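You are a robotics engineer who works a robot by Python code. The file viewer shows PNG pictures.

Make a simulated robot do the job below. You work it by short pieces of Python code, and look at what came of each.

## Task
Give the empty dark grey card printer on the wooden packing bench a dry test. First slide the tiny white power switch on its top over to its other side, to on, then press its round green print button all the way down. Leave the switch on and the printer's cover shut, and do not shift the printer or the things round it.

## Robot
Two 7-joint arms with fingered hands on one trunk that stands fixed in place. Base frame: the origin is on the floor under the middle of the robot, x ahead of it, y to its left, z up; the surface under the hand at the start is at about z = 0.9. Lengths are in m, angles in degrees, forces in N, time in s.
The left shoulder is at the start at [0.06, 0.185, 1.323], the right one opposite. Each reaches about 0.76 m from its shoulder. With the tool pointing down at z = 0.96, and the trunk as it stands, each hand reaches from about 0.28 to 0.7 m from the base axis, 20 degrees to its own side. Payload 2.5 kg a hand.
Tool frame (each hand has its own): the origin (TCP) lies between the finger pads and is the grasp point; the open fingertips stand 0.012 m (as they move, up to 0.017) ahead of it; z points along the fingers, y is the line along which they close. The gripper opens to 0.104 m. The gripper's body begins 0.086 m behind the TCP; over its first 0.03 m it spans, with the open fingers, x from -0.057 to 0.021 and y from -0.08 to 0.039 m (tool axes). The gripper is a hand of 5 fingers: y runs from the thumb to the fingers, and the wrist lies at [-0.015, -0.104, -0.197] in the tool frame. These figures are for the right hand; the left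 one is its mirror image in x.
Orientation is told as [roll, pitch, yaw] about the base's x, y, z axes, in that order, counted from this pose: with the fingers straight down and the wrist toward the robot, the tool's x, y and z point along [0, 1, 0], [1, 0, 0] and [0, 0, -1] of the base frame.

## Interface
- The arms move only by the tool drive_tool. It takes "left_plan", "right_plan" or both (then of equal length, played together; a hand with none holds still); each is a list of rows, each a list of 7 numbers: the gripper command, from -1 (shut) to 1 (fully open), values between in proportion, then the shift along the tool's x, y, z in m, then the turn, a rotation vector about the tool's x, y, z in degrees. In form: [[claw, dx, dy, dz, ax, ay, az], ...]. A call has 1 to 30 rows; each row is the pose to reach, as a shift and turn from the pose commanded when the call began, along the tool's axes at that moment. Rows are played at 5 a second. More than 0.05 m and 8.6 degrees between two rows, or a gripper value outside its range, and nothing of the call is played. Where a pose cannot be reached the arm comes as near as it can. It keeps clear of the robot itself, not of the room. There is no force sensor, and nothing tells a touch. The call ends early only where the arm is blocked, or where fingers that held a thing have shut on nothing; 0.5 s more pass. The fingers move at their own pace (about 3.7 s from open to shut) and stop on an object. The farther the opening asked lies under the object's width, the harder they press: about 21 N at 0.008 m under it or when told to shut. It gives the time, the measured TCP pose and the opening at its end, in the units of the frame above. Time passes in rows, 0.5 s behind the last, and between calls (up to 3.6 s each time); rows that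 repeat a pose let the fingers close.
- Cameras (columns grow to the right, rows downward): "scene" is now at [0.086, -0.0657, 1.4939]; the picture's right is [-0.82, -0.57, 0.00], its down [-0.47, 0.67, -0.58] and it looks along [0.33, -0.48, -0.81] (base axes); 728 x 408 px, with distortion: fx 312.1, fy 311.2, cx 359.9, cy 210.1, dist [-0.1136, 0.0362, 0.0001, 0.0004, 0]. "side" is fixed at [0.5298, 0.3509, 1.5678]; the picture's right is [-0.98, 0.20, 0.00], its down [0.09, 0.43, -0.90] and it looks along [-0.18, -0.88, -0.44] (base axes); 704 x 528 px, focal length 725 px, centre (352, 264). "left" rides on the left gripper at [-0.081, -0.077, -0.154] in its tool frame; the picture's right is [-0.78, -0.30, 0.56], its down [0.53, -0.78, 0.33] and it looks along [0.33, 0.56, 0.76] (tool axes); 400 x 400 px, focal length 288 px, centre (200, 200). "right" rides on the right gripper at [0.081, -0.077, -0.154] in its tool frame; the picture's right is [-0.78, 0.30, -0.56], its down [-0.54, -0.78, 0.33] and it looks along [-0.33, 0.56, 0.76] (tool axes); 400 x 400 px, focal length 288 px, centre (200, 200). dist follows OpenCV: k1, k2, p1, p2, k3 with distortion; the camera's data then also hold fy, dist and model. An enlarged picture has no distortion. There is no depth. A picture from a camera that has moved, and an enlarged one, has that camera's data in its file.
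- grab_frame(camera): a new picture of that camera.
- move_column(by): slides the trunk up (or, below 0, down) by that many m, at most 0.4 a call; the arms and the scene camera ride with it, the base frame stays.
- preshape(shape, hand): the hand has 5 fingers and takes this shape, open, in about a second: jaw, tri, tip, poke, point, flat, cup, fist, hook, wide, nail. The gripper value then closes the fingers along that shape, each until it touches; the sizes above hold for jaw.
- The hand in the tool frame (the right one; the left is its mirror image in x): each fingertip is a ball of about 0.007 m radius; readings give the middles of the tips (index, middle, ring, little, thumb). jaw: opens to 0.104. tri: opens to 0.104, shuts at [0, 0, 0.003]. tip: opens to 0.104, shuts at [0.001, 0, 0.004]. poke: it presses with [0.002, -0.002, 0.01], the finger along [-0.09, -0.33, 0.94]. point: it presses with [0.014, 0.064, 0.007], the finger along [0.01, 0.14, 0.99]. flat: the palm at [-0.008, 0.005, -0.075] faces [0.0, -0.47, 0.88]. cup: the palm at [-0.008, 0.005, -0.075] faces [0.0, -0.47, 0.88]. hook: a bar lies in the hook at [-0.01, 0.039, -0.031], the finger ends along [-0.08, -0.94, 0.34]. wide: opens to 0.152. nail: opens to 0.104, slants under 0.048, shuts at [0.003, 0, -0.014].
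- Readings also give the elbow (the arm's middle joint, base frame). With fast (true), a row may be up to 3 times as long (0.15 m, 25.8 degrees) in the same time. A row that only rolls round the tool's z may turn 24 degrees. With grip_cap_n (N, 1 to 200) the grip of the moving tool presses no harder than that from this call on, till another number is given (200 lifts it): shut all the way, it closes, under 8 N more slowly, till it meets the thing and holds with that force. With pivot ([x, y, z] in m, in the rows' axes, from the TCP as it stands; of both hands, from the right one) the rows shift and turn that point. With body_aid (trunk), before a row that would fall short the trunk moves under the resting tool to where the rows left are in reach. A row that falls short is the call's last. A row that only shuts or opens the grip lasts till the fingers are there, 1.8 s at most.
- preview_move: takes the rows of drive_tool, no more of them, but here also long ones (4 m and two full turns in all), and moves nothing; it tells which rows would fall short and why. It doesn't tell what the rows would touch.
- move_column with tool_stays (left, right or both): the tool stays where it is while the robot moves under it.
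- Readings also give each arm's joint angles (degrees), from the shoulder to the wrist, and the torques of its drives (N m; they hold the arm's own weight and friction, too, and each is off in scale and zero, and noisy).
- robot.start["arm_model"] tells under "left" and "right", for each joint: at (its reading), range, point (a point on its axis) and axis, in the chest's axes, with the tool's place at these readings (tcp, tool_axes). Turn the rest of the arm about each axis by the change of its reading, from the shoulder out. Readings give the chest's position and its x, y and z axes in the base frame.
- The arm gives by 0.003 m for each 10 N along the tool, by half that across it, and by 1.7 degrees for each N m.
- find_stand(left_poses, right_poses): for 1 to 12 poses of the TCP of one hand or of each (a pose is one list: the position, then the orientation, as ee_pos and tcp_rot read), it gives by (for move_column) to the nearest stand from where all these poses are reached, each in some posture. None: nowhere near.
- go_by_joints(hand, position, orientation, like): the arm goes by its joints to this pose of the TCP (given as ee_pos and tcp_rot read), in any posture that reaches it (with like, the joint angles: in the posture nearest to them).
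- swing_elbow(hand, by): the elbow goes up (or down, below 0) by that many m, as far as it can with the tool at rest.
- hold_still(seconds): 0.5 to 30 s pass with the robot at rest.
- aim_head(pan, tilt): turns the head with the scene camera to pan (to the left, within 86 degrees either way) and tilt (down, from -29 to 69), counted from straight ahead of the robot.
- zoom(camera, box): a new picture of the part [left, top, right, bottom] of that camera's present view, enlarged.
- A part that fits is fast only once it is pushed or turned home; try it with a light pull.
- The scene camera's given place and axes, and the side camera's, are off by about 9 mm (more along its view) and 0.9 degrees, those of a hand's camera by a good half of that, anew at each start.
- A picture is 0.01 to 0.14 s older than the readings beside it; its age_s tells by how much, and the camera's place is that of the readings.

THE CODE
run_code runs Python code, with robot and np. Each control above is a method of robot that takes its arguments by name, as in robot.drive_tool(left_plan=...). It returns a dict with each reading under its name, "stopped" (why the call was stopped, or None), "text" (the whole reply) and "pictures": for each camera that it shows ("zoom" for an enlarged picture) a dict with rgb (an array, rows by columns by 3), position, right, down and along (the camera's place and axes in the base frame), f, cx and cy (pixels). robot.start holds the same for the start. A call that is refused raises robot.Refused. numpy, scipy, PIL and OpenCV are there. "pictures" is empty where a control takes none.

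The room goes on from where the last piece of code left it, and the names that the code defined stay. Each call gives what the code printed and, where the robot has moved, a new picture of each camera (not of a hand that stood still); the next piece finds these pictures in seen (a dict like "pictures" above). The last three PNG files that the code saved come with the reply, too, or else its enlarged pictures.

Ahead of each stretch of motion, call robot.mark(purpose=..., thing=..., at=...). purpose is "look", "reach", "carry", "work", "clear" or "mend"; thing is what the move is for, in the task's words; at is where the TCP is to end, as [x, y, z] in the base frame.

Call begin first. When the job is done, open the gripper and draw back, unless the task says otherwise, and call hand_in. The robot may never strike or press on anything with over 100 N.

Request:
begin()

```text
The code runs in /workdir/runs/start0.
time_s: 0.0
left_ee_pos: [0.4364, -0.0734, 1.301]
left_tcp_rot: [0.1, 0.0, 0.2]
left_width: 0.1038
left_shape: jaw
left_fingertips: [[-0.0061, 0.0575, 0.0033], [0.0108, 0.0584, 0.0037], [0.0272, 0.0596, 0.0008], [0.0433, 0.0573, -0.0188], [-0.0002, -0.0585, 0.0016]]
left_joint angles: [113.7, 6.1, -79.6, 89.6, 76.5, -98.7, 81.3]
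left_joint torques: [9.72, 1.73, 4.02, -1.14, -0.78, 0.15, 0.01]
left_elbow: [0.3066, 0.1947, 1.434]
right_ee_pos: [0.2851, -0.3946, 1.2307]
right_tcp_rot: [0.0, 0.0, 0.0]
right_width: 0.1039
right_shape: jaw
right_fingertips: [[0.0058, 0.0572, 0.0033], [-0.0105, 0.0585, 0.0037], [-0.0278, 0.0584, -0.0002], [-0.0426, 0.0569, -0.0201], [-0.0002, -0.0586, 0.0026]]
right_joint angles: [-15.7, 61.3, 68.8, 126.2, 83.2, -109.9, 9.6]
right_joint torques: [1.97, 6.1, 2.47, 0.29, -0.08, 0.66, 0.05]
right_elbow: [0.0376, -0.4322, 1.2137]
trunk travel left (down, up): [-0.718, 0.222]
chest position: [-0.0004, 0.0, 1.3225]
chest axes: [[1.0, 0.0, 0.0], [0.0, 1.0, 0.0], [0.0, 0.0, 1.0]]
head pan, tilt: [-55.0, 54.4]
at 0 s; pictures: scene, right, left, side
```

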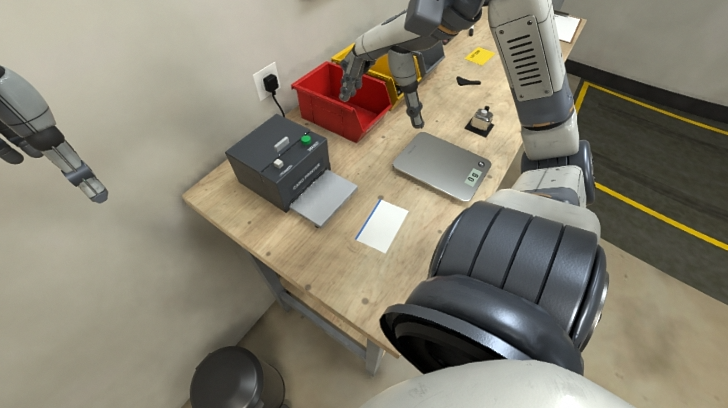

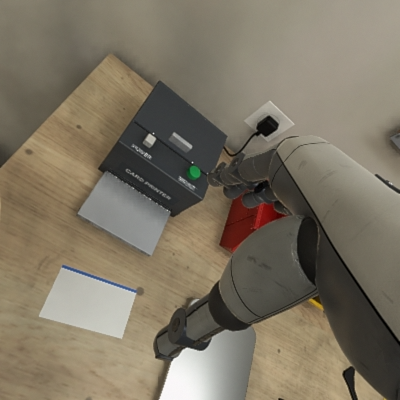

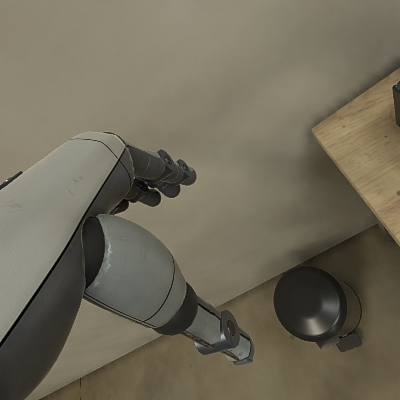

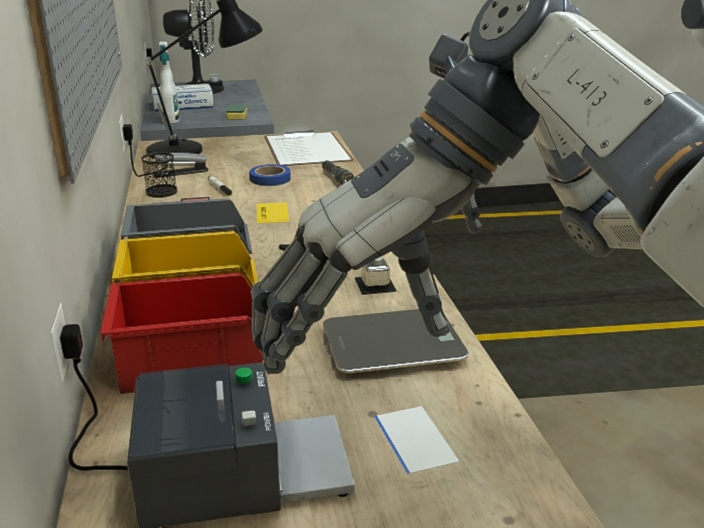

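```python
from PIL import Image
import json
print(robot.start.keys())
for k,p in robot.start['pictures'].items():
    print(k,{a:b for a,b in p.items() if a!='rgb'})
z1=robot.zoom(camera='scene',box=[240,110,340,190])['pictures']['zoom']
z2=robot.zoom(camera='side',box=[190,350,310,450])['pictures']['zoom']
z3=robot.zoom(camera='right',box=[120,110,220,210])['pictures']['zoom']
for n,z in (('z1',z1),('z2',z2),('z3',z3)):
    print({a:b for a,b in z.items() if a!='rgb'}, z['rgb'].shape)
    Image.fromarray(z['rgb']).save(n+'.png')
print(robot.start['arm_model'])
```

```text
dict_keys(['stopped', 'text', 'time_s', 'left_ee_pos', 'left_tcp_rot', 'left_width', 'left_shape', 'left_fingertips', 'left_joint angles', 'left_joint torques', 'left_elbow', 'right_ee_pos', 'right_tcp_rot', 'right_width', 'right_shape', 'right_fingertips', 'right_joint angles', 'right_joint torques', 'right_elbow', 'trunk travel left (down, up)', 'chest position', 'chest axes', 'head pan, tilt', 'pictures', 'arm_model'])
scene {'position': array([ 0.086 , -0.0657,  1.4939]), 'right': array([-0.8196, -0.5729,  0.    ]), 'down': array([-0.4656,  0.6661, -0.5827]), 'along': array([ 0.3338, -0.4776, -0.8127]), 'f': 312.1, 'cx': 359.9, 'cy': 210.1, 'fy': 311.2, 'dist': array([-1.136e-01,  3.620e-02,  1.000e-04,  4.000e-04,  0.000e+00]), 'model': 'radial', 'age_s': 0.04}
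right {'position': array([ 0.2072, -0.3127,  1.3868]), 'right': array([ 0.2962, -0.7754,  0.5577]), 'down': array([-0.7766, -0.5355, -0.332 ]), 'along': array([ 0.556 , -0.3348, -0.7608]), 'f': 287.7, 'cx': 200.0, 'cy': 200.0, 'age_s': 0.045}
left {'position': array([ 0.3608, -0.1545,  1.4559]), 'right': array([-0.2949, -0.7773, -0.5556]), 'down': array([-0.7773,  0.5334, -0.3337]), 'along': array([ 0.5557,  0.3335, -0.7616]), 'f': 287.7, 'cx': 200.0, 'cy': 200.0, 'age_s': 0.026}
side {'position': array([0.5298, 0.3509, 1.5678]), 'right': array([-0.9802,  0.1981,  0.    ]), 'down': array([ 0.0879,  0.435 , -0.8961]), 'along': array([-0.1775, -0.8784, -0.4438]), 'f': 725.3, 'cx': 352.0, 'cy': 264.0, 'age_s': 0.026}
{'position': array([ 0.086 , -0.0657,  1.4939]), 'right': array([-0.8196, -0.5729,  0.    ]), 'down': array([-0.4656,  0.6661, -0.5827]), 'along': array([ 0.3338, -0.4776, -0.8127]), 'f': 1535.4, 'cx': 716.4, 'cy': 508.0, 'age_s': 0.04} (409, 728, 3)
{'position': array([0.5298, 0.3509, 1.5678]), 'right': array([-0.9802,  0.1981,  0.    ]), 'down': array([ 0.0879,  0.435 , -0.8961]), 'along': array([-0.1775, -0.8784, -0.4438]), 'f': 3829.8, 'cx': 890.6, 'cy': -454.1, 'age_s': 0.026} (528, 704, 3)
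{'position': array([ 0.2072, -0.3127,  1.3868]), 'right': array([ 0.2962, -0.7754,  0.5577]), 'down': array([-0.7766, -0.5355, -0.332 ]), 'along': array([ 0.556 , -0.3348, -0.7608]), 'f': 1150.9, 'cx': 320.0, 'cy': 360.0, 'age_s': 0.045} (400, 400, 3)
{'left': {'at': [113.66, 6.15, -79.56, 89.55, 76.52, -98.67, 81.27], 'range': [[-66.0, 170.0], [-23.0, 147.0], [-147.0, 147.0], [2.0, 144.0], [-164.0, 164.0], [-115.0, 115.0], [-172.0, 172.0]], 'point': [[0.06, 0.1262, 0.0], [0.06, 0.185, 0.0], [0.1337, 0.1937, 0.0323], [0.3063, 0.1943, 0.1119], [0.3271, 0.1154, 0.1375], [0.3325, -0.0574, 0.1748], [0.3656, -0.0573, 0.1309]], 'axis': [[0.0, -1.0, 0.0], [-0.4014, 0.0, 0.9159], [-0.9106, -0.1071, -0.3991], [0.4125, -0.1802, -0.8929], [-0.0308, 0.9769, -0.2114], [-0.7892, -0.1535, -0.5946], [-0.6017, -0.0004, 0.7987]], 'slides': [False, False, False, False, False, False, False], 'tcp': [0.437, -0.0723, -0.0224], 'tool_axes': [[-0.0016, 1.0, -0.0008], [1.0, 0.0016, -0.0001], [-0.0001, -0.0008, -1.0]]}, 'right': {'at': [-15.66, 61.34, 68.77, 126.24, 83.18, -109.88, 9.65], 'range': [[-66.0, 170.0], [-23.0, 147.0], [-147.0, 147.0], [2.0, 144.0], [-164.0, 164.0], [-115.0, 115.0], [-172.0, 172.0]], 'point': [[0.06, -0.1262, 0.0], [0.06, -0.185, 0.0], [0.0495, -0.2561, -0.0374], [0.0364, -0.4309, -0.1109], [0.0856, -0.4372, -0.0412], [0.1804, -0.4092, 0.1055], [0.2135, -0.4092, 0.0615]], 'axis': [[0.0, -1.0, 0.0], [-0.9629, 0.0, 0.2699], [-0.1294, -0.8775, -0.4618], [-0.8118, -0.1737, 0.5575], [0.5358, 0.1582, 0.8294], [0.1342, -0.9858, 0.1013], [0.6018, -0.0002, -0.7987]], 'slides': [False, False, False, False, False, False, False], 'tcp': [0.2848, -0.3942, -0.0918], 'tool_axes': [[-0.0004, 1.0, -0.0005], [1.0, 0.0004, -0.0001], [-0.0001, -0.0005, -1.0]]}}
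at 0 s; pictures: z1.png, z2.png, z3.png
```

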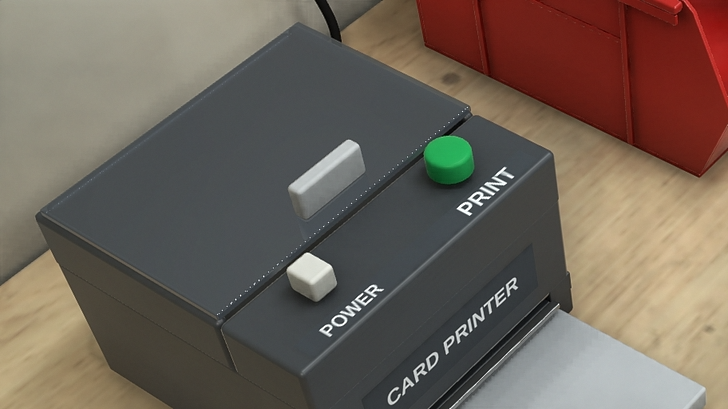

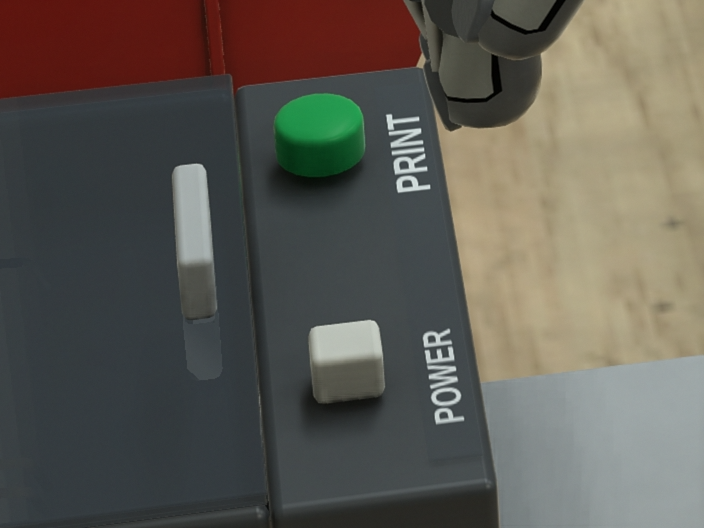

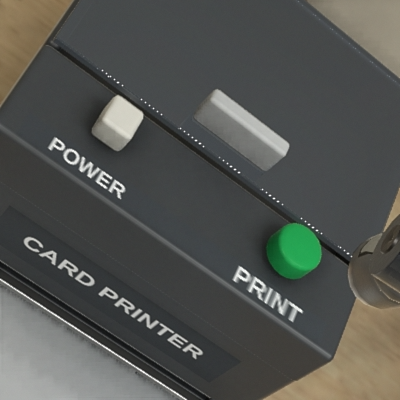

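```python
def ray(p,u,v):
    d=p['along']+p['right']*(u-p['cx'])/p['f']+p['down']*(v-p['cy'])/p.get('fy',p['f'])
    return np.array(p['position']),d/np.linalg.norm(d)
def tri(obs):
    A=np.zeros((3,3));b=np.zeros(3);rs=[]
    for p,u,v in obs:
        o,d=ray(p,u,v);M=np.eye(3)-np.outer(d,d);A+=M;b+=M@o;rs.append((o,d,M))
    x=np.linalg.solve(A,b)
    return x,[np.round(M@(x-o),4) for o,d,M in rs]
def proj(p,x):
    r=np.array(x)-p['position'];z=r@p['along']
    return np.array([p['cx']+p['f']*(r@p['right'])/z,p['cy']+p.get('fy',p['f'])*(r@p['down'])/z])
def onz(p,u,v,z):
    o,d=ray(p,u,v);return o+d*(z-o[2])/d[2]
np.set_printoptions(precision=4,suppress=True)
F={'btn':[(448.5,153),(319,120),(296,249)],
   'sw':[(310,270),(345,343),(122,117)],
   'cFR':[(553,151),(423,69),(333,360)],
   'tab':[(324,163),(193,214),(248,120)]}
for k,v in F.items():
    print(k,tri([(z,)+q for z,q in zip((z1,z2,z3),v)]))
    print('   13',tri([(z1,)+v[0],(z3,)+v[2]])[0],' 12',tri([(z1,)+v[0],(z2,)+v[1]])[0],' 23',tri([(z2,)+v[1],(z3,)+v[2]])[0])
print('cFL',tri([(z1,303,376),(z2,492,483)]))
a=robot.zoom(camera='scene',box=[262,148,298,178])['pictures']['zoom']
b=robot.zoom(camera='side',box=[220,395,290,445])['pictures']['zoom']
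c=robot.zoom(camera='right',box=[125,115,180,170])['pictures']['zoom']
for n,z in (('z1',a),('z2',b),('z3',c)):
    Image.fromarray(z['rgb']).save(n+'b.png')
```

```text
btn (array([ 0.5106, -0.446 ,  1.0168]), [array([ 0.0074, -0.0007,  0.0069]), array([-0.0021,  0.002 , -0.0029]), array([-0.0053, -0.0013, -0.004 ])])
   13 [ 0.5098 -0.4451  1.0151]  12 [ 0.51   -0.4525  1.0097]  23 [ 0.5131 -0.4433  1.0235]
sw (array([ 0.5107, -0.3543,  1.0184]), [array([ 0.0079, -0.0015,  0.0077]), array([-0.0022,  0.0023, -0.0029]), array([-0.0058, -0.0008, -0.0048])])
   13 [ 0.5118 -0.354   1.0144]  12 [ 0.5096 -0.3594  1.0112]  23 [ 0.5136 -0.3528  1.0253]
cFR (array([ 0.483 , -0.4868,  1.0021]), [array([ 0.0075, -0.0006,  0.0064]), array([-0.0012,  0.0015, -0.0022]), array([-0.0063, -0.0009, -0.0043])])
   13 [ 0.4858 -0.4889  0.9965]  12 [ 0.4816 -0.4934  0.9947]  23 [ 0.4855 -0.4834  1.0091]
tab (array([ 0.5426, -0.3992,  1.0279]), [array([ 0.0073, -0.    ,  0.0069]), array([-0.0019,  0.0014, -0.002 ]), array([-0.0054, -0.0014, -0.0049])])
   13 [ 0.5379 -0.3966  1.0309]  12 [ 0.5424 -0.4058  1.0201]  23 [ 0.5451 -0.3967  1.0341]
cFL (array([ 0.4802, -0.3202,  0.9977]), [array([ 0.0036, -0.0044,  0.005 ]), array([-0.0036,  0.0044, -0.005 ])])
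at 0 s; pictures: z1b.png, z2b.png, z3b.png
```

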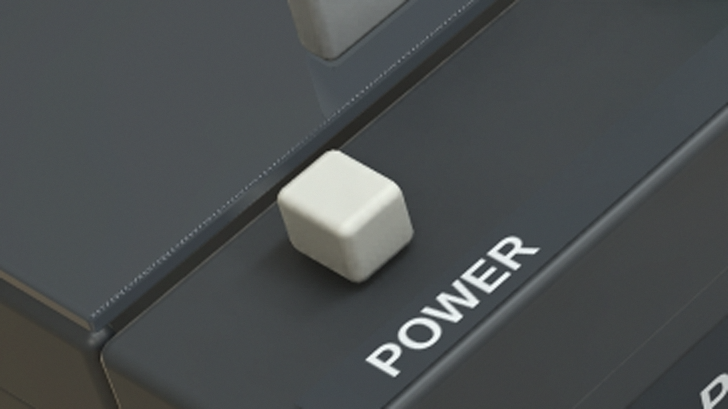

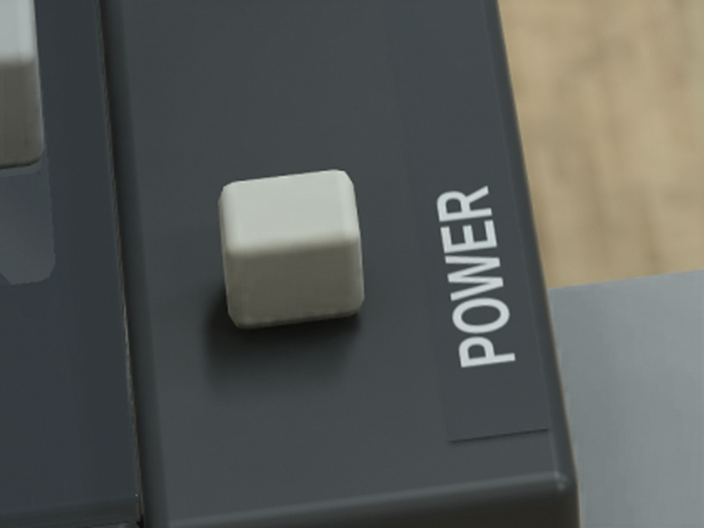

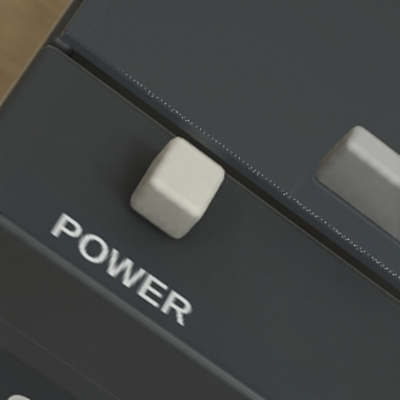

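```python
# per-camera plane projection
def rep(p,zt,d):
    for k,(u,v,h) in d.items():
        print('  ',k,onz(p,u,v,zt+h))
print('right'); 
rep(c,1.005,{'P_top':(61,213,0),'P_bot':(50,236,0),'R_top':(194,303,0),'R_bot':(185,327,0),'swbase_FL':(129,206,0),'swbase_FR':(178,240,0)})
rep(z3,1.005,{'P_top':(240,266,0),'P_bot':(233,281,0),'T_top':(304,309,0),'T_bot':(295,325,0),'btn_top':(296,249,.01),'cFR':(333,360,0),'edge':(0,128,0),'gapL':(50,45,0)})
print('scene')
rep(a,1.005,{'P_top':(365,360,0),'P_bot':(392,379,0),'R_top':(517,233,0),'R_bot':(540,249,0),'swbase_FL':(358,285,0),'swbase_FR':(416,236,0),'swbase_BL':(293,246,0),'gapL':(102,352,0)})
rep(z1,1.005,{'P_top':(456,207,0),'P_bot':(470,217,0),'T_top':(508,166,0),'T_bot':(521,176,0),'btn_top':(448.5,153,.01),'cFR':(553,151,0),'cFL':(303,376,0),'gapR':(473,115,0)})
print('side')
rep(b,1.005,{'P_top':(461,367,0),'P_bot':(515,362,0),'R_top':(437,191,0),'R_bot':(488,185,0),'swbase_FL':(365,316,0),'swbase_BL':(232,329,0)})
rep(z2,1.005,{'P_top':(398,194,0),'P_bot':(430,191,0),'T_top':(387,115,0),'T_bot':(419,112,0),'btn_top':(319,120,.01),'cFR':(423,69,0),'cFL':(492,483,0)})
```

```text
right
   P_top [ 0.5021 -0.3365  1.005 ]
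   P_bot [ 0.4952 -0.3372  1.005 ]
   R_top [ 0.503  -0.3715  1.005 ]
   R_bot [ 0.4959 -0.3724  1.005 ]
   swbase_FL [ 0.515  -0.3482  1.005 ]
   swbase_FR [ 0.5152 -0.3614  1.005 ]
   P_top [ 0.5032 -0.4299  1.005 ]
   P_bot [ 0.4944 -0.4299  1.005 ]
   T_top [ 0.5041 -0.4648  1.005 ]
   T_bot [ 0.4941 -0.4637  1.005 ]
   btn_top [ 0.5209 -0.4468  1.015 ]
   cFR [ 0.4902 -0.4866  1.005 ]
   edge [ 0.4906 -0.3178  1.005 ]
   gapL [ 0.5405 -0.3157  1.005 ]
scene
   P_top [ 0.4793 -0.3322  1.005 ]
   P_bot [ 0.473  -0.3317  1.005 ]
   R_top [ 0.4784 -0.3667  1.005 ]
   R_bot [ 0.4729 -0.3661  1.005 ]
   swbase_FL [ 0.4915 -0.3434  1.005 ]
   swbase_FR [ 0.4914 -0.3568  1.005 ]
   swbase_BL [ 0.5062 -0.3437  1.005 ]
   gapL [ 0.5148 -0.3095  1.005 ]
   P_top [ 0.4808 -0.4234  1.005 ]
   P_bot [ 0.4714 -0.4221  1.005 ]
   T_top [ 0.4789 -0.4582  1.005 ]
   T_bot [ 0.4696 -0.4564  1.005 ]
   btn_top [ 0.4988 -0.4412  1.015 ]
   cFR [ 0.4681 -0.4783  1.005 ]
   cFL [ 0.4671 -0.3097  1.005 ]
   gapR [ 0.5155 -0.4763  1.005 ]
side
   P_top [ 0.4943 -0.3446  1.005 ]
   P_bot [ 0.4879 -0.3442  1.005 ]
   R_top [ 0.4941 -0.3785  1.005 ]
   R_bot [ 0.4878 -0.3785  1.005 ]
   swbase_FL [ 0.5047 -0.3563  1.005 ]
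   swbase_BL [ 0.5205 -0.357   1.005 ]
   P_top [ 0.4953 -0.4339  1.005 ]
   P_bot [ 0.4874 -0.4335  1.005 ]
   T_top [ 0.4951 -0.4683  1.005 ]
   T_bot [ 0.487 -0.468  1.005]
   btn_top [ 0.5126 -0.4549  1.015 ]
   cFR [ 0.4843 -0.4872  1.005 ]
   cFL [ 0.484  -0.3218  1.005 ]
at 0 s; pictures: none, as the robot has not moved
```

```python
import cv2
def avg(cam,box,n=6):
    ps=[robot.zoom(camera=cam,box=box)['pictures']['zoom'] for _ in range(n)]
    p=dict(ps[0]);p['rgb']=np.mean([q['rgb'].astype(float) for q in ps],0);return p
def enh(p,lo,hi,n,s=1.5):
    im=np.clip((p['rgb']-lo)/(hi-lo)*255,0,255).astype(np.uint8)
    im=cv2.resize(im,None,fx=s,fy=s,interpolation=cv2.INTER_CUBIC)
    Image.fromarray(im).save(n)
A=avg('scene',[250,125,330,185]);B=avg('side',[200,360,317,448]);C=avg('right',[125,115,195,185])
enh(A,30,110,'ea.png');enh(B,30,110,'eb.png');enh(C,30,110,'ec.png',2.5)
```

```text
at 0 s; pictures: ea.png, eb.png, ec.png
```

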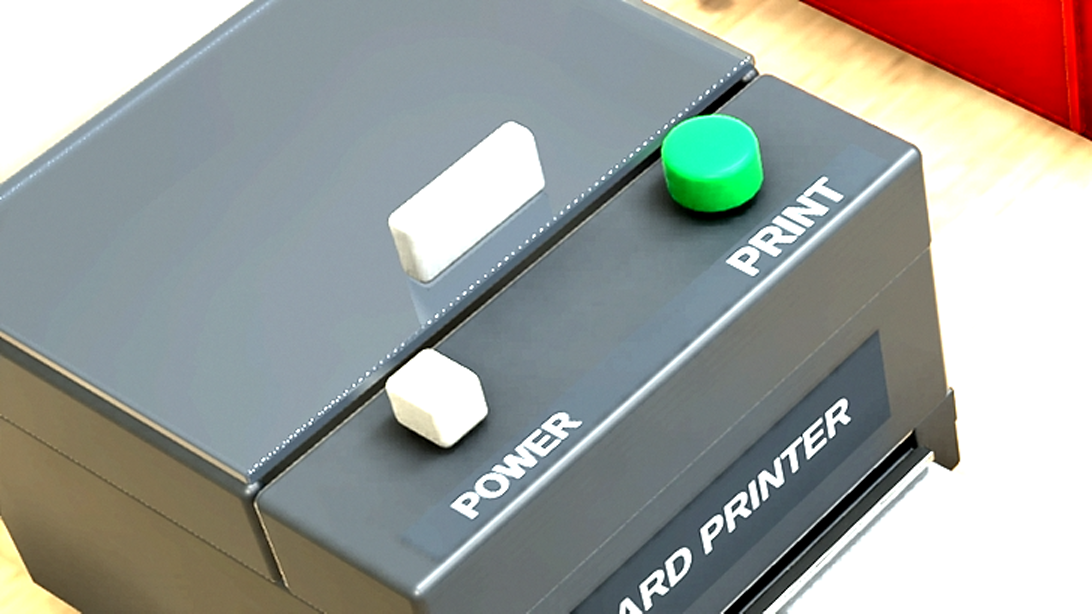

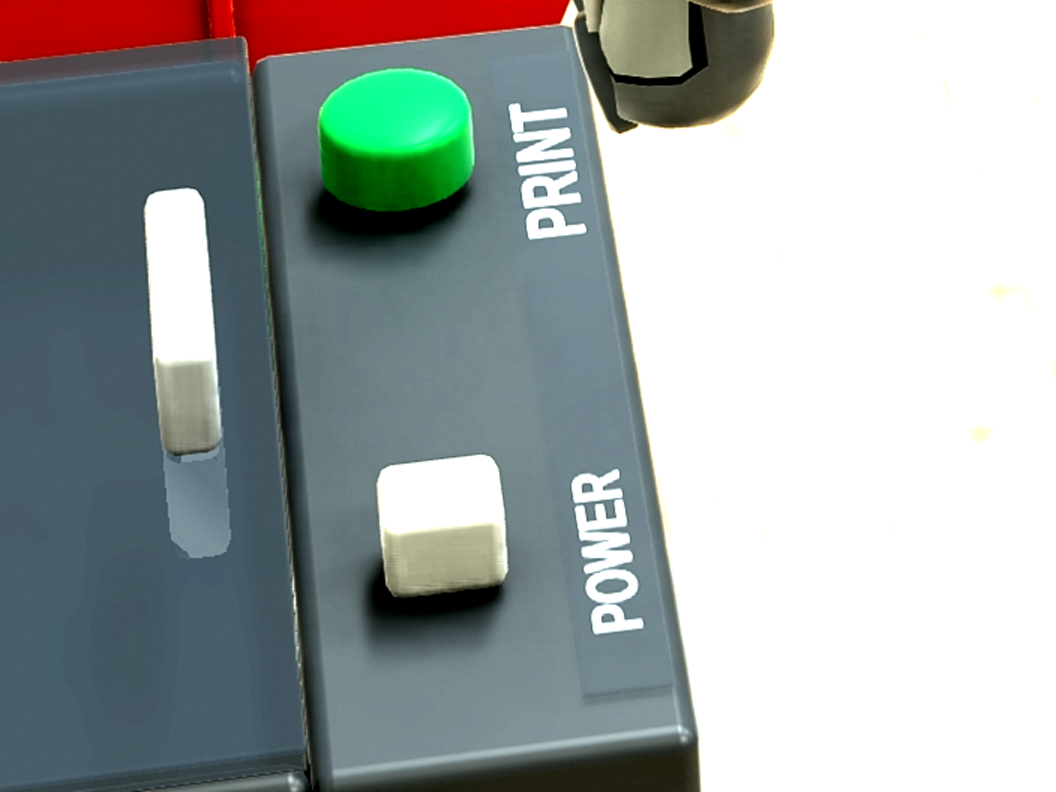

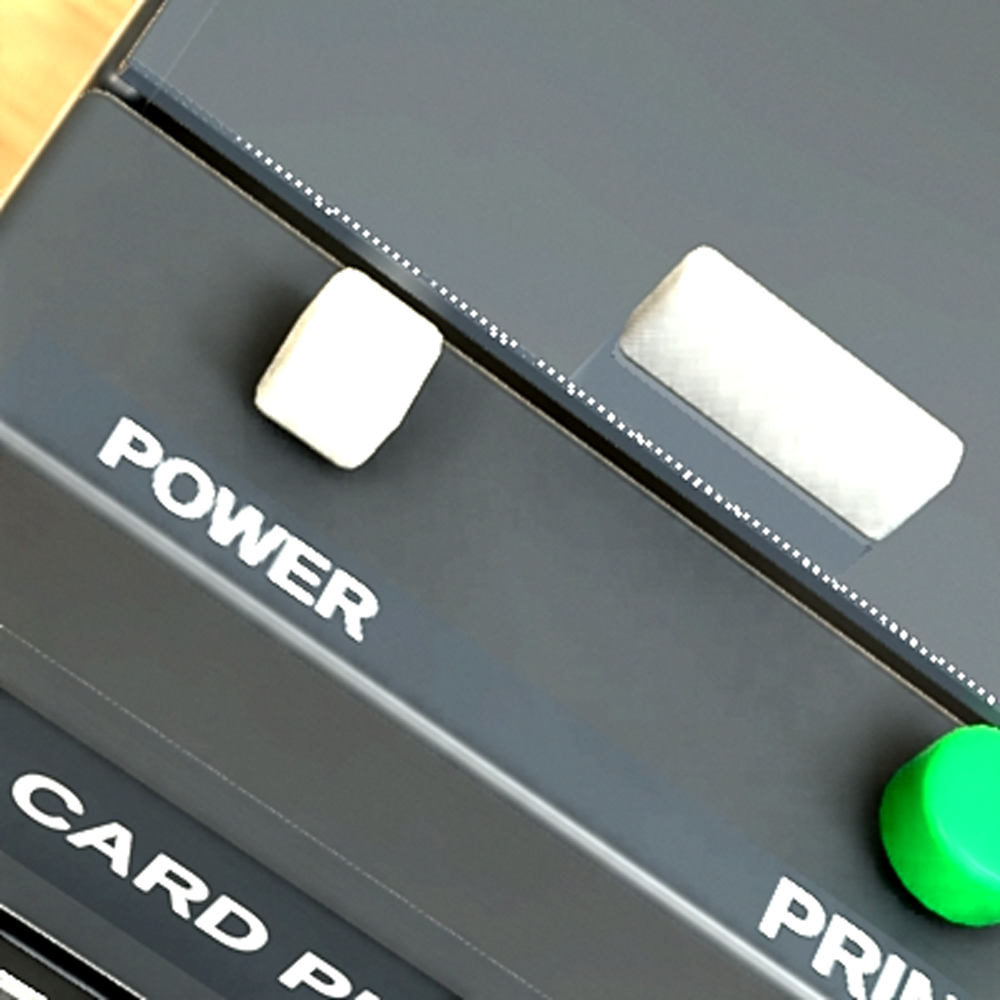

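```python
from scipy.spatial.transform import Rotation as Rot
R0=np.array([[0,1,0],[1,0,0],[0,0,-1.]]).T
def RR(rpy): return Rot.from_euler('xyz',rpy,degrees=True).as_matrix()@R0
cmd={'p':np.array(robot.start['right_ee_pos']),'R':RR(robot.start['right_tcp_rot'])}
def rows_for(poses,g):
    out=[]
    for p,R in poses:
        d=cmd['R'].T@(np.array(p)-cmd['p']);rv=Rot.from_matrix(cmd['R'].T@R).as_rotvec(degrees=True)
        out.append([float(g)]+[float(x) for x in d]+[float(x) for x in rv])
    return out
def line(p1,R1,n,p0=None,Ra=None,ease=True):
    p0=cmd['p'] if p0 is None else p0;Ra=cmd['R'] if Ra is None else Ra
    rv=Rot.from_matrix(Ra.T@R1).as_rotvec();o=[]
    for i in range(1,n+1):
        s=i/n
        if ease:s=s*s*(3-2*s)
        o.append((p0+(np.array(p1)-p0)*s,Ra@Rot.from_rotvec(rv*s).as_matrix()))
    return o
Rw=RR([0,8,0]);tipT=np.array([0.014,0.064,0.007])
T=lambda t:np.array(t)-Rw@tipT
poses=line(T([0.512,-0.333,1.05]),Rw,9)+[(T(t),Rw) for t in ([0.512,-0.333,1.007],[0.512,-0.36,1.007],[0.512,-0.36,1.04],[0.512,-0.40,1.04],[0.512,-0.446,1.04],[0.512,-0.446,1.0])]
print(robot.preview_move(right_plan=rows_for(poses,1))['text'])
S0={'scene':A,'side':B,'right':z3}
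```

```text
every row is in reach
right fingertips at the last pose, as now bent (base frame): [[0.506, -0.454, 1.005], [0.507, -0.471, 1.004], [0.508, -0.488, 1.008], [0.508, -0.503, 1.027], [0.391, -0.46, 1.022]]
at 0 s; pictures: scene, side
```

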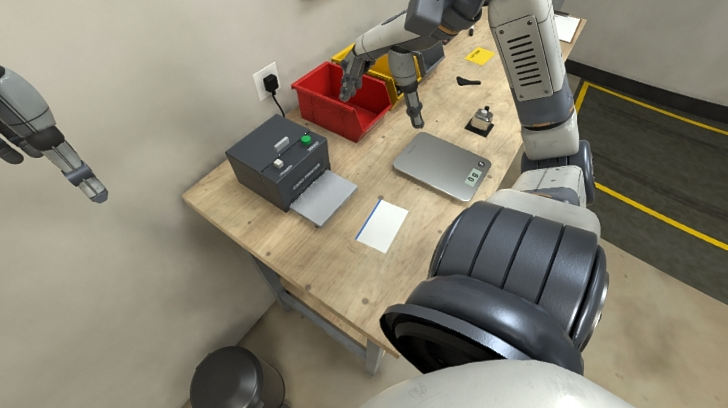

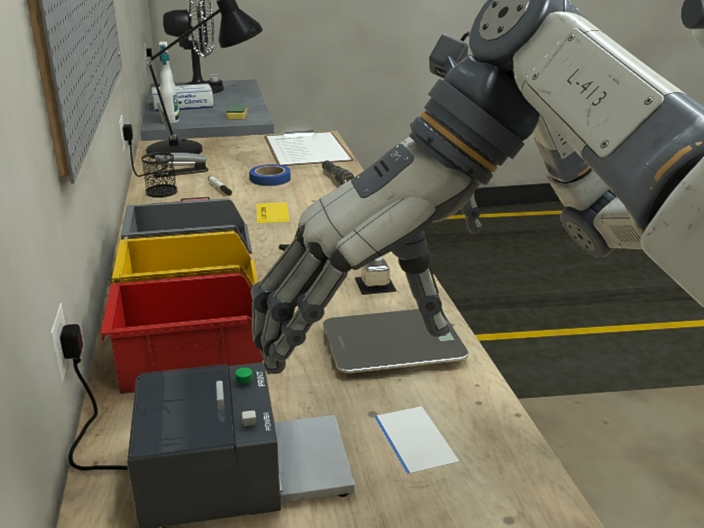

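```python
ref={'scene':avg('scene',[215,100,375,235],3),'side':avg('side',[110,340,370,528],3)}
tgt=T([0.513,-0.334,1.045])
robot.mark(purpose='reach',thing='white power switch',at=[float(x) for x in T([0.513,-0.334,1.008])])
r=robot.preshape(shape='point',hand='right');print(r['text'])
def go(poses,g=1,**k):
    r=robot.drive_tool(right_plan=rows_for(poses,g),**k)
    cmd['p'],cmd['R']=np.array(poses[-1][0]),poses[-1][1]
    print('stopped',r['stopped'],'t',r['time_s'],'cmd',cmd['p'],'pos',r['right_ee_pos'],r['right_tcp_rot'])
    R=RR(r['right_tcp_rot']);print('tips',r['right_fingertips'],'index',np.array(r['right_ee_pos'])+R@np.array(r['right_fingertips'][0]))
    print('q',r['right_joint angles'],'tau',r['right_joint torques'],'chest',r['chest position'])
    return r
r=go(line(tgt,Rw,9))
```

```text
time_s: 1.6
left_ee_pos: [0.4364, -0.0734, 1.301]
left_tcp_rot: [0.1, 0.0, 0.2]
left_width: 0.1038
left_shape: jaw
left_fingertips: [[-0.0061, 0.0575, 0.0033], [0.0108, 0.0584, 0.0037], [0.0272, 0.0596, 0.0008], [0.0433, 0.0573, -0.0188], [-0.0002, -0.0585, 0.0016]]
left_joint angles: [113.7, 6.1, -79.6, 89.6, 76.5, -98.7, 81.3]
left_joint torques: [9.33, 1.7, 4.16, -1.35, -0.78, 0.16, -0.04]
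left_elbow: [0.3066, 0.1947, 1.434]
right_ee_pos: [0.2851, -0.3946, 1.2307]
right_tcp_rot: [0.0, 0.0, 0.0]
right_width: 0.0001
right_shape: point
right_fingertips: [[0.0136, 0.0687, -0.0025], [-0.0094, -0.0075, -0.055], [-0.0247, -0.01, -0.0593], [-0.0381, -0.0105, -0.0625], [0.0161, 0.0395, -0.0266]]
right_joint angles: [-15.7, 61.3, 68.8, 126.3, 83.2, -109.9, 9.7]
right_joint torques: [2.1, 6.29, 2.5, 0.75, -0.11, 0.6, 0.04]
right_elbow: [0.0376, -0.4322, 1.2137]
trunk travel left (down, up): [-0.718, 0.222]
chest position: [-0.0004, 0.0, 1.3225]
chest axes: [[1.0, 0.0, 0.0], [0.0, 1.0, 0.0], [0.0, 0.0, 1.0]]
head pan, tilt: [-55.0, 54.4]
stopped None t 3.9 cmd [ 0.4506 -0.348   1.0608] pos [0.4507, -0.3482, 1.0613] [-0.2, 8.0, 0.2]
tips [[0.0145, 0.063, -0.0005], [-0.0101, -0.007, -0.0581], [-0.0246, -0.0104, -0.0621], [-0.0374, -0.0095, -0.0672], [0.0182, 0.0314, -0.0271]] index [ 0.5131 -0.3335  1.053 ]
q [-44.5, 113.1, 21.0, 102.0, 84.4, -36.3, 33.6] tau [6.79, 3.33, 4.02, -1.17, -0.21, 0.37, 0.07] chest [-0.0003, 0.0, 1.3222]
at 4 s; pictures: scene, right, side, 031_zoom.png, 032_zoom.png, 033_zoom.png
```

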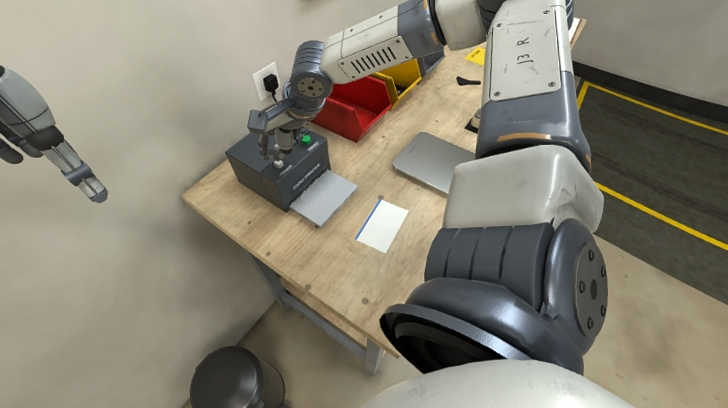

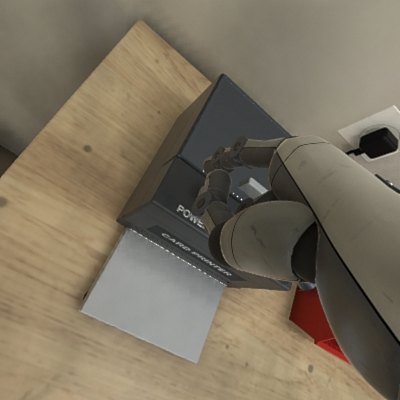

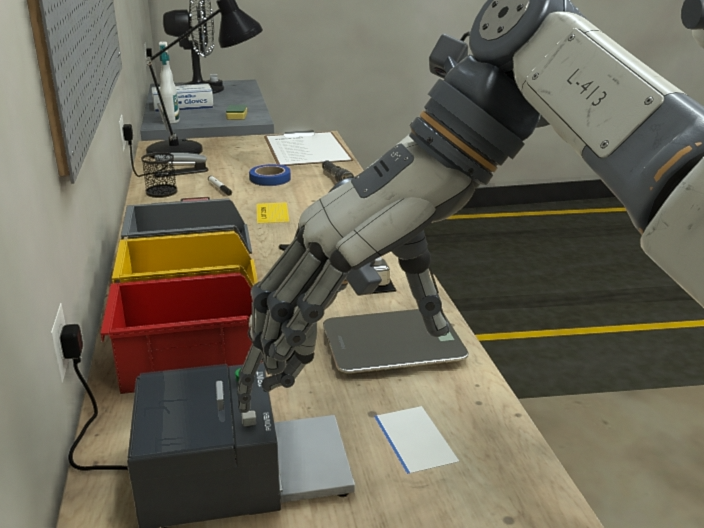

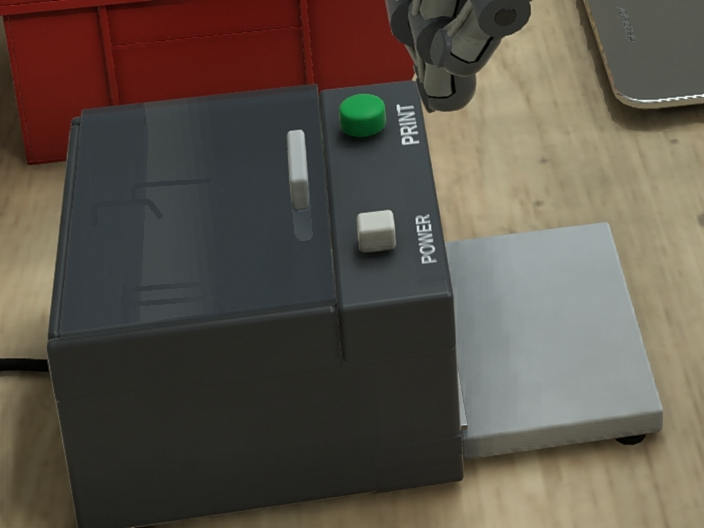

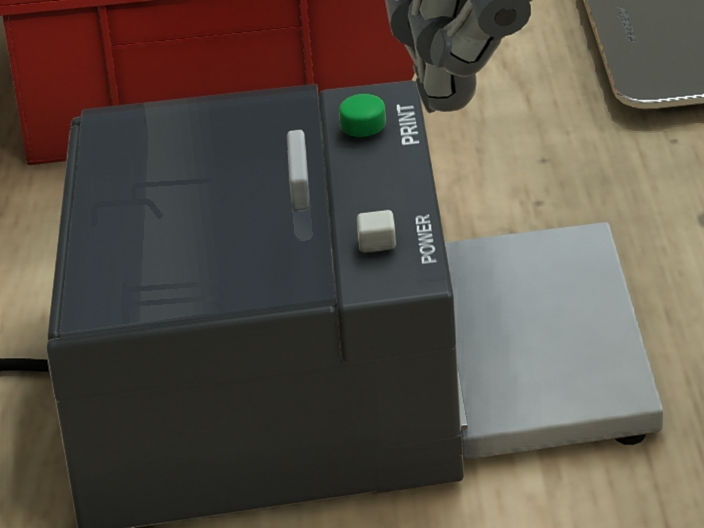

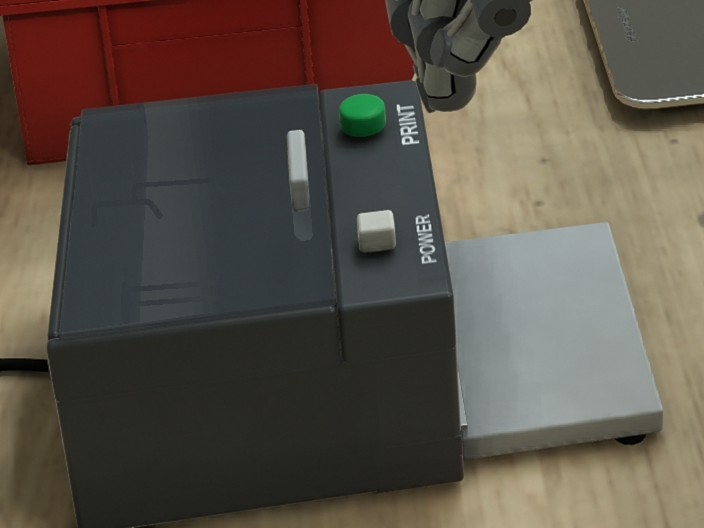

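```python
tip1=np.array(r['right_ee_pos'])+RR(r['right_tcp_rot'])@np.array(r['right_fingertips'][0])
th1=np.array(r['right_ee_pos'])+RR(r['right_tcp_rot'])@np.array(r['right_fingertips'][4])
r1=r
s1=avg('scene',[240,125,320,185],3);s2=avg('side',[200,360,317,448],3);s3=avg('right',[110,120,270,280],3)
def show(p,n,pts=(),s=1.5,gain=1.4):
    im=np.clip(p['rgb']*gain,0,255).astype(np.uint8)
    im=cv2.resize(im,None,fx=s,fy=s,interpolation=cv2.INTER_CUBIC)
    for x,rad in pts:
        q=proj(p,x)*s;d=(np.array(x)-p['position'])@p['along']
        cv2.circle(im,(int(q[0]),int(q[1])),max(2,int(rad*p['f']/d*s)),(255,0,255),1)
    Image.fromarray(im).save(n)
P=[(tip1,.007),(th1,.007)]
show(s1,'a.png',P);show(s2,'b.png',P);show(s3,'c.png',P,2.5)
```

```text
at 4 s; pictures: a.png, b.png, c.png
```

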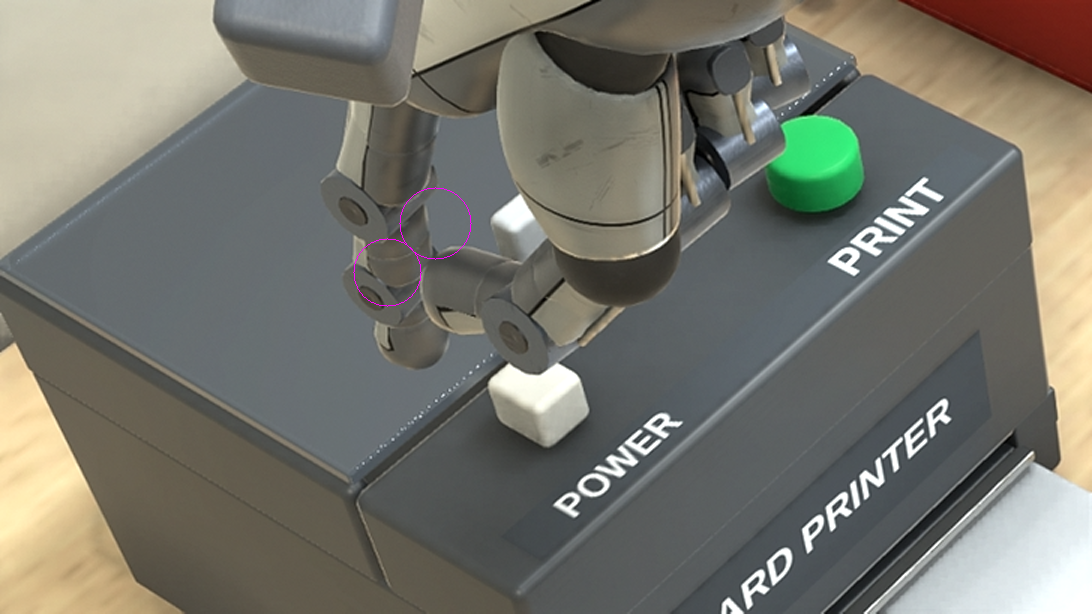

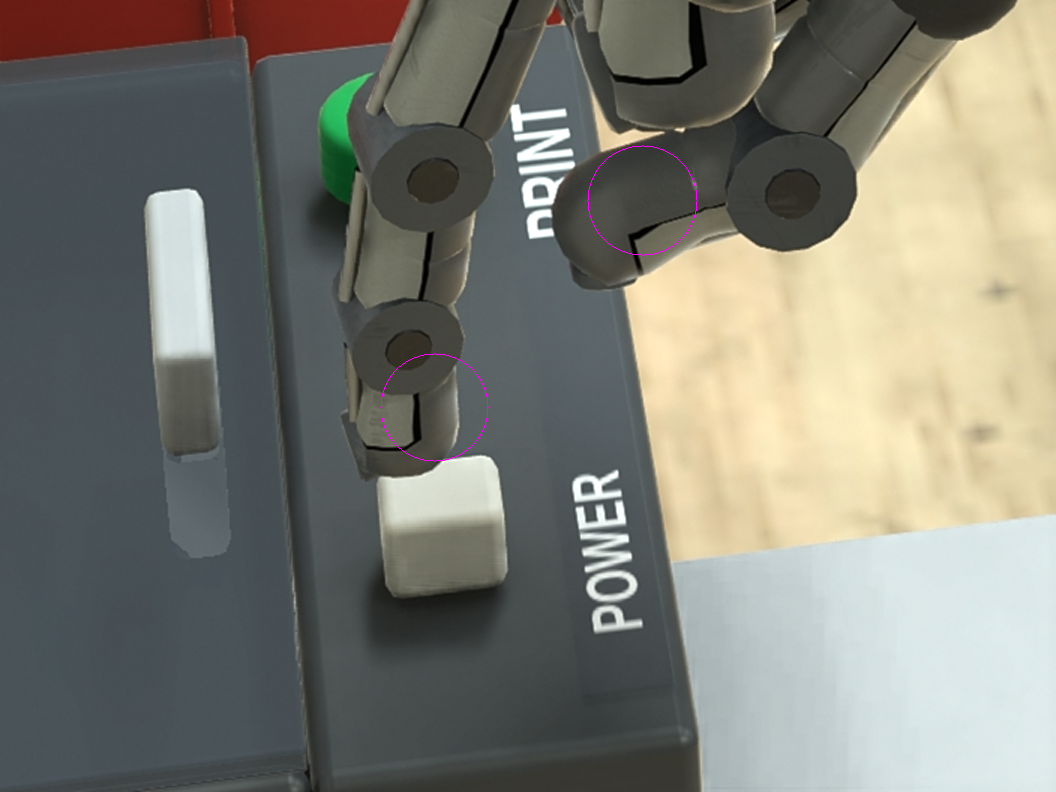

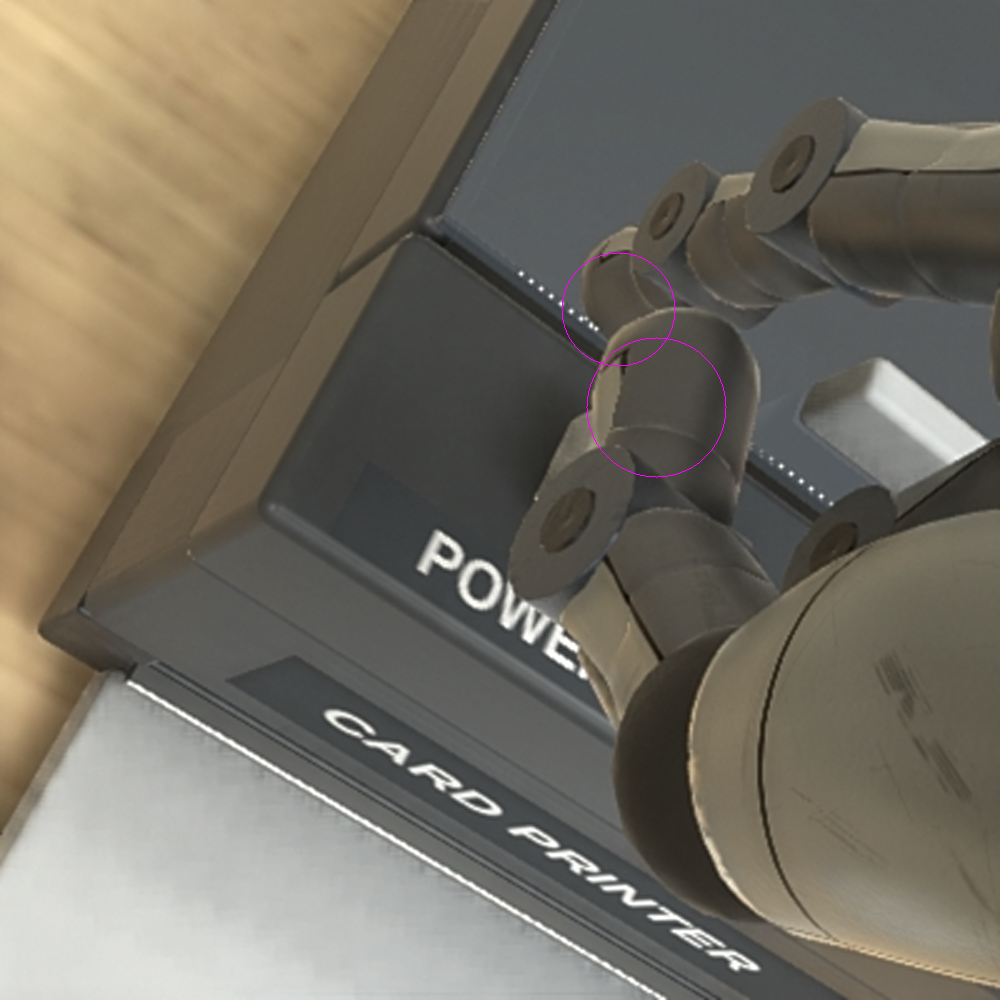

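```python
from scipy.optimize import least_squares
obs=[]
def add(cam,p,s,d,w=1.):
    for k,(u,v) in d.items(): obs.append((cam,p,k,u/s,v/s,w))
add('scene',s1,1.5,{'tip1':(414,336),'dip1':(371,298),'pip1':(351,211),'tip_ip1':(512,337),'Pb':(572,519),'Pt':(555,505),'cFL':(522,591)})
add('side',s2,1.5,{'tip1':(404,423),'dip1':(408,349),'pip1':(433,180),'tip_ip1':(792,194),'Pt':(594,635),'Pb':(643,630),'cFL':(688,738)})
add('right',s3,2.5,{'tip1':(637,285),'dip1':(664,214),'pip1':(792,161),'tip_ip1':(566,519),'Pt':(437,530),'Pb':(417,570),'cFL':(270,512)})
add('right',C,2.5,{'Pt':(124,417),'Pb':(99,461),'Rb':(361,642),'P2t':(785,877),'P2b':(760,927)})
add('right',c,1,{'sw':(190,168)})
add('right',z3,1,{'btn':(297.5,247),'cFR':(333,360)})
add('scene',A,1.5,{'Rb':(582,423),'P2t':(726,262),'P2b':(750,279),'btn':(711,148),'cFR':(917,150)})
add('scene',a,1,{'sw':(339,190)})
add('side',B,1.5,{'Rb':(619,469),'P2t':(528,241),'P2b':(586,235),'btn':(395,113)})
add('side',b,1,{'sw':(288,210)})
known={'tip1':tip1}
def camfix(p,e):
    M=np.array([p['right'],p['down'],p['along']]).T
    M2=M@Rot.from_rotvec(e[3:]).as_matrix()
    q=dict(p);q['position']=p['position']+M@e[:3];q['right'],q['down'],q['along']=M2.T;return q
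def BA():
    names=sorted({o[2] for o in obs});cams=['scene','side','right']
    x0=np.r_[np.zeros(18),np.concatenate([tri([(o[1],o[3],o[4]) for o in obs if o[2]==n])[0] if n not in known else known[n] for n in names])]
    def f(x):
        E=dict(zip(cams,x[:18].reshape(3,6)));X=dict(zip(names,x[18:].reshape(-1,3)));res=[]
        for cam,p,k,u,v,w in obs:
            q=camfix(p,E[cam]);d=(X[k]-q['position'])@q['along']
            res+=list((proj(q,X[k])-[u,v])*d/p['f']/0.0004*w)
        for cam in cams:
            s=.55 if cam=='right' else 1
            res+=list(E[cam][:3]/(np.array([.005,.005,.008])*s))+list(E[cam][3:]/np.radians(.6*s))
        for k in known: res+=list((X[k]-known[k])/.001)
        return np.array(res)
    sol=least_squares(f,x0,x_scale=.001);x=sol.x
    cov=np.linalg.inv(sol.jac.T@sol.jac);sd=np.sqrt(np.diag(cov))[18:].reshape(-1,3)
    E=dict(zip(cams,x[:18].reshape(3,6)));X=dict(zip(names,x[18:].reshape(-1,3)))
    print('cost',sol.cost,'max',np.abs(sol.fun).max())
    for k in cams:print(k,E[k][:3],np.degrees(E[k][3:]))
    for n,s in zip(names,sd):print(n,X[n],s)
    return E,X
E,X=BA()
aa=camfix(a,E['scene']);bb=camfix(b,E['side']);cc=camfix(c,E['right']);zs=np.mean([X[k][2] for k in('Pt','Pb','Rb','P2t','P2b')]);print('zs',zs)
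rep(aa,zs,{'FL':(358,285,0),'FR':(416,236,0),'BL':(293,246,0)});rep(bb,zs,{'FL':(365,316,0),'BL':(232,329,0)});rep(cc,zs,{'FL':(129,206,0),'FR':(178,240,0)})
print('tab',tri([(camfix(z,E[k]),)+q for z,k,q in zip((z1,z2,z3),('scene','side','right'),F['tab'])]))
```

```text
cost 17.211946664986968 max 1.8750943949765728
scene [-0.002  -0.0081  0.0031] [ 0.3763 -0.3836  0.3329]
side [0.0016 0.0018 0.0014] [0.2256 0.1808 0.1959]
right [-0.0023  0.0005  0.0013] [-0.5504  0.084  -0.1615]
P2b [ 0.4832 -0.4278  1.0118] [0.0012 0.0013 0.0014]
P2t [ 0.4914 -0.4285  1.0116] [0.0012 0.0013 0.0014]
Pb [ 0.4843 -0.3382  1.0117] [0.0011 0.0011 0.0013]
Pt [ 0.4905 -0.3384  1.012 ] [0.0011 0.0011 0.0013]
Rb [ 0.4839 -0.3722  1.0122] [0.0011 0.0012 0.0013]
btn [ 0.5079 -0.4448  1.0247] [0.0013 0.0014 0.0014]
cFL [ 0.4806 -0.3177  1.01  ] [0.0011 0.0011 0.0013]
cFR [ 0.4815 -0.4854  1.0084] [0.0021 0.0019 0.0026]
dip1 [ 0.5118 -0.3264  1.0697] [0.001  0.0011 0.0011]
pip1 [ 0.5072 -0.3261  1.095 ] [0.001  0.0011 0.0011]
sw [ 0.5087 -0.3547  1.026 ] [0.0011 0.0011 0.0012]
tip1 [ 0.513  -0.3335  1.0532] [0.0009 0.0009 0.001 ]
tip_ip1 [ 0.4634 -0.3225  1.089 ] [0.001  0.0011 0.0012]
zs 1.0118540980339306
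   FL [ 0.503  -0.3496  1.0119]
   FR [ 0.5028 -0.3629  1.0119]
   BL [ 0.5178 -0.35    1.0119]
   FL [ 0.5008 -0.3508  1.0119]
   BL [ 0.5164 -0.3516  1.0119]
   FL [ 0.5025 -0.3492  1.0119]
   FR [ 0.5028 -0.362   1.0119]
tab (array([ 0.5398, -0.3994,  1.0342]), [array([-0.0002,  0.0011, -0.001 ]), array([-0.0001, -0.0004,  0.0005]), array([ 0.0003, -0.0008,  0.0005])])
at 4 s; pictures: none, as the robot has not moved
```

```python
ball=np.array([0.0143,0.063,-0.0003])
off=tip1-(cmd['p']+Rw@ball);print(off)
TB=lambda t:np.array(t)-Rw@ball-off
robot.mark(purpose='reach',thing='white power switch',at=[float(x) for x in TB([0.509,-0.336,1.0215])])
r=go(line(TB([0.509,-0.336,1.0215]),Rw,5))
def tipof(r,i=0):return np.array(r['right_ee_pos'])+RR(r['right_tcp_rot'])@np.array(r['right_fingertips'][i])
def look(r,extra=()):
    global s1,s2,s3
    s1=camfix(avg('scene',[240,125,320,185],2),E['scene']);s2=camfix(avg('side',[200,360,317,448],2),E['side']);s3=camfix(avg('right',[130,90,290,250],2),E['right'])
    P=[(tipof(r),.007),(X['sw'],0),(X['btn'],0),(X['cFL'],0),(X['Pb'],0)]+list(extra)
    show(s1,'a.png',P);show(s2,'b.png',P);show(s3,'c.png',P,2.5)
look(r)
```

```text
[0.0001 0.0002 0.0006]
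stopped None t 5.3 cmd [ 0.4465 -0.3505  1.0294] pos [0.4464, -0.3507, 1.0307] [-0.2, 8.0, 0.1]
tips [[0.0145, 0.063, -0.0005], [-0.0101, -0.007, -0.0581], [-0.0246, -0.0104, -0.0621], [-0.0374, -0.0095, -0.0672], [0.0182, 0.0314, -0.0271]] index [ 0.5088 -0.3361  1.0224]
q [-50.5, 114.0, 20.5, 101.0, 79.5, -30.7, 38.1] tau [6.4, 3.96, 3.71, -1.2, -0.06, 0.39, 0.0] chest [-0.0004, 0.0, 1.3222]
at 5 s; pictures: scene, right, side, a.png, b.png, c.png
```

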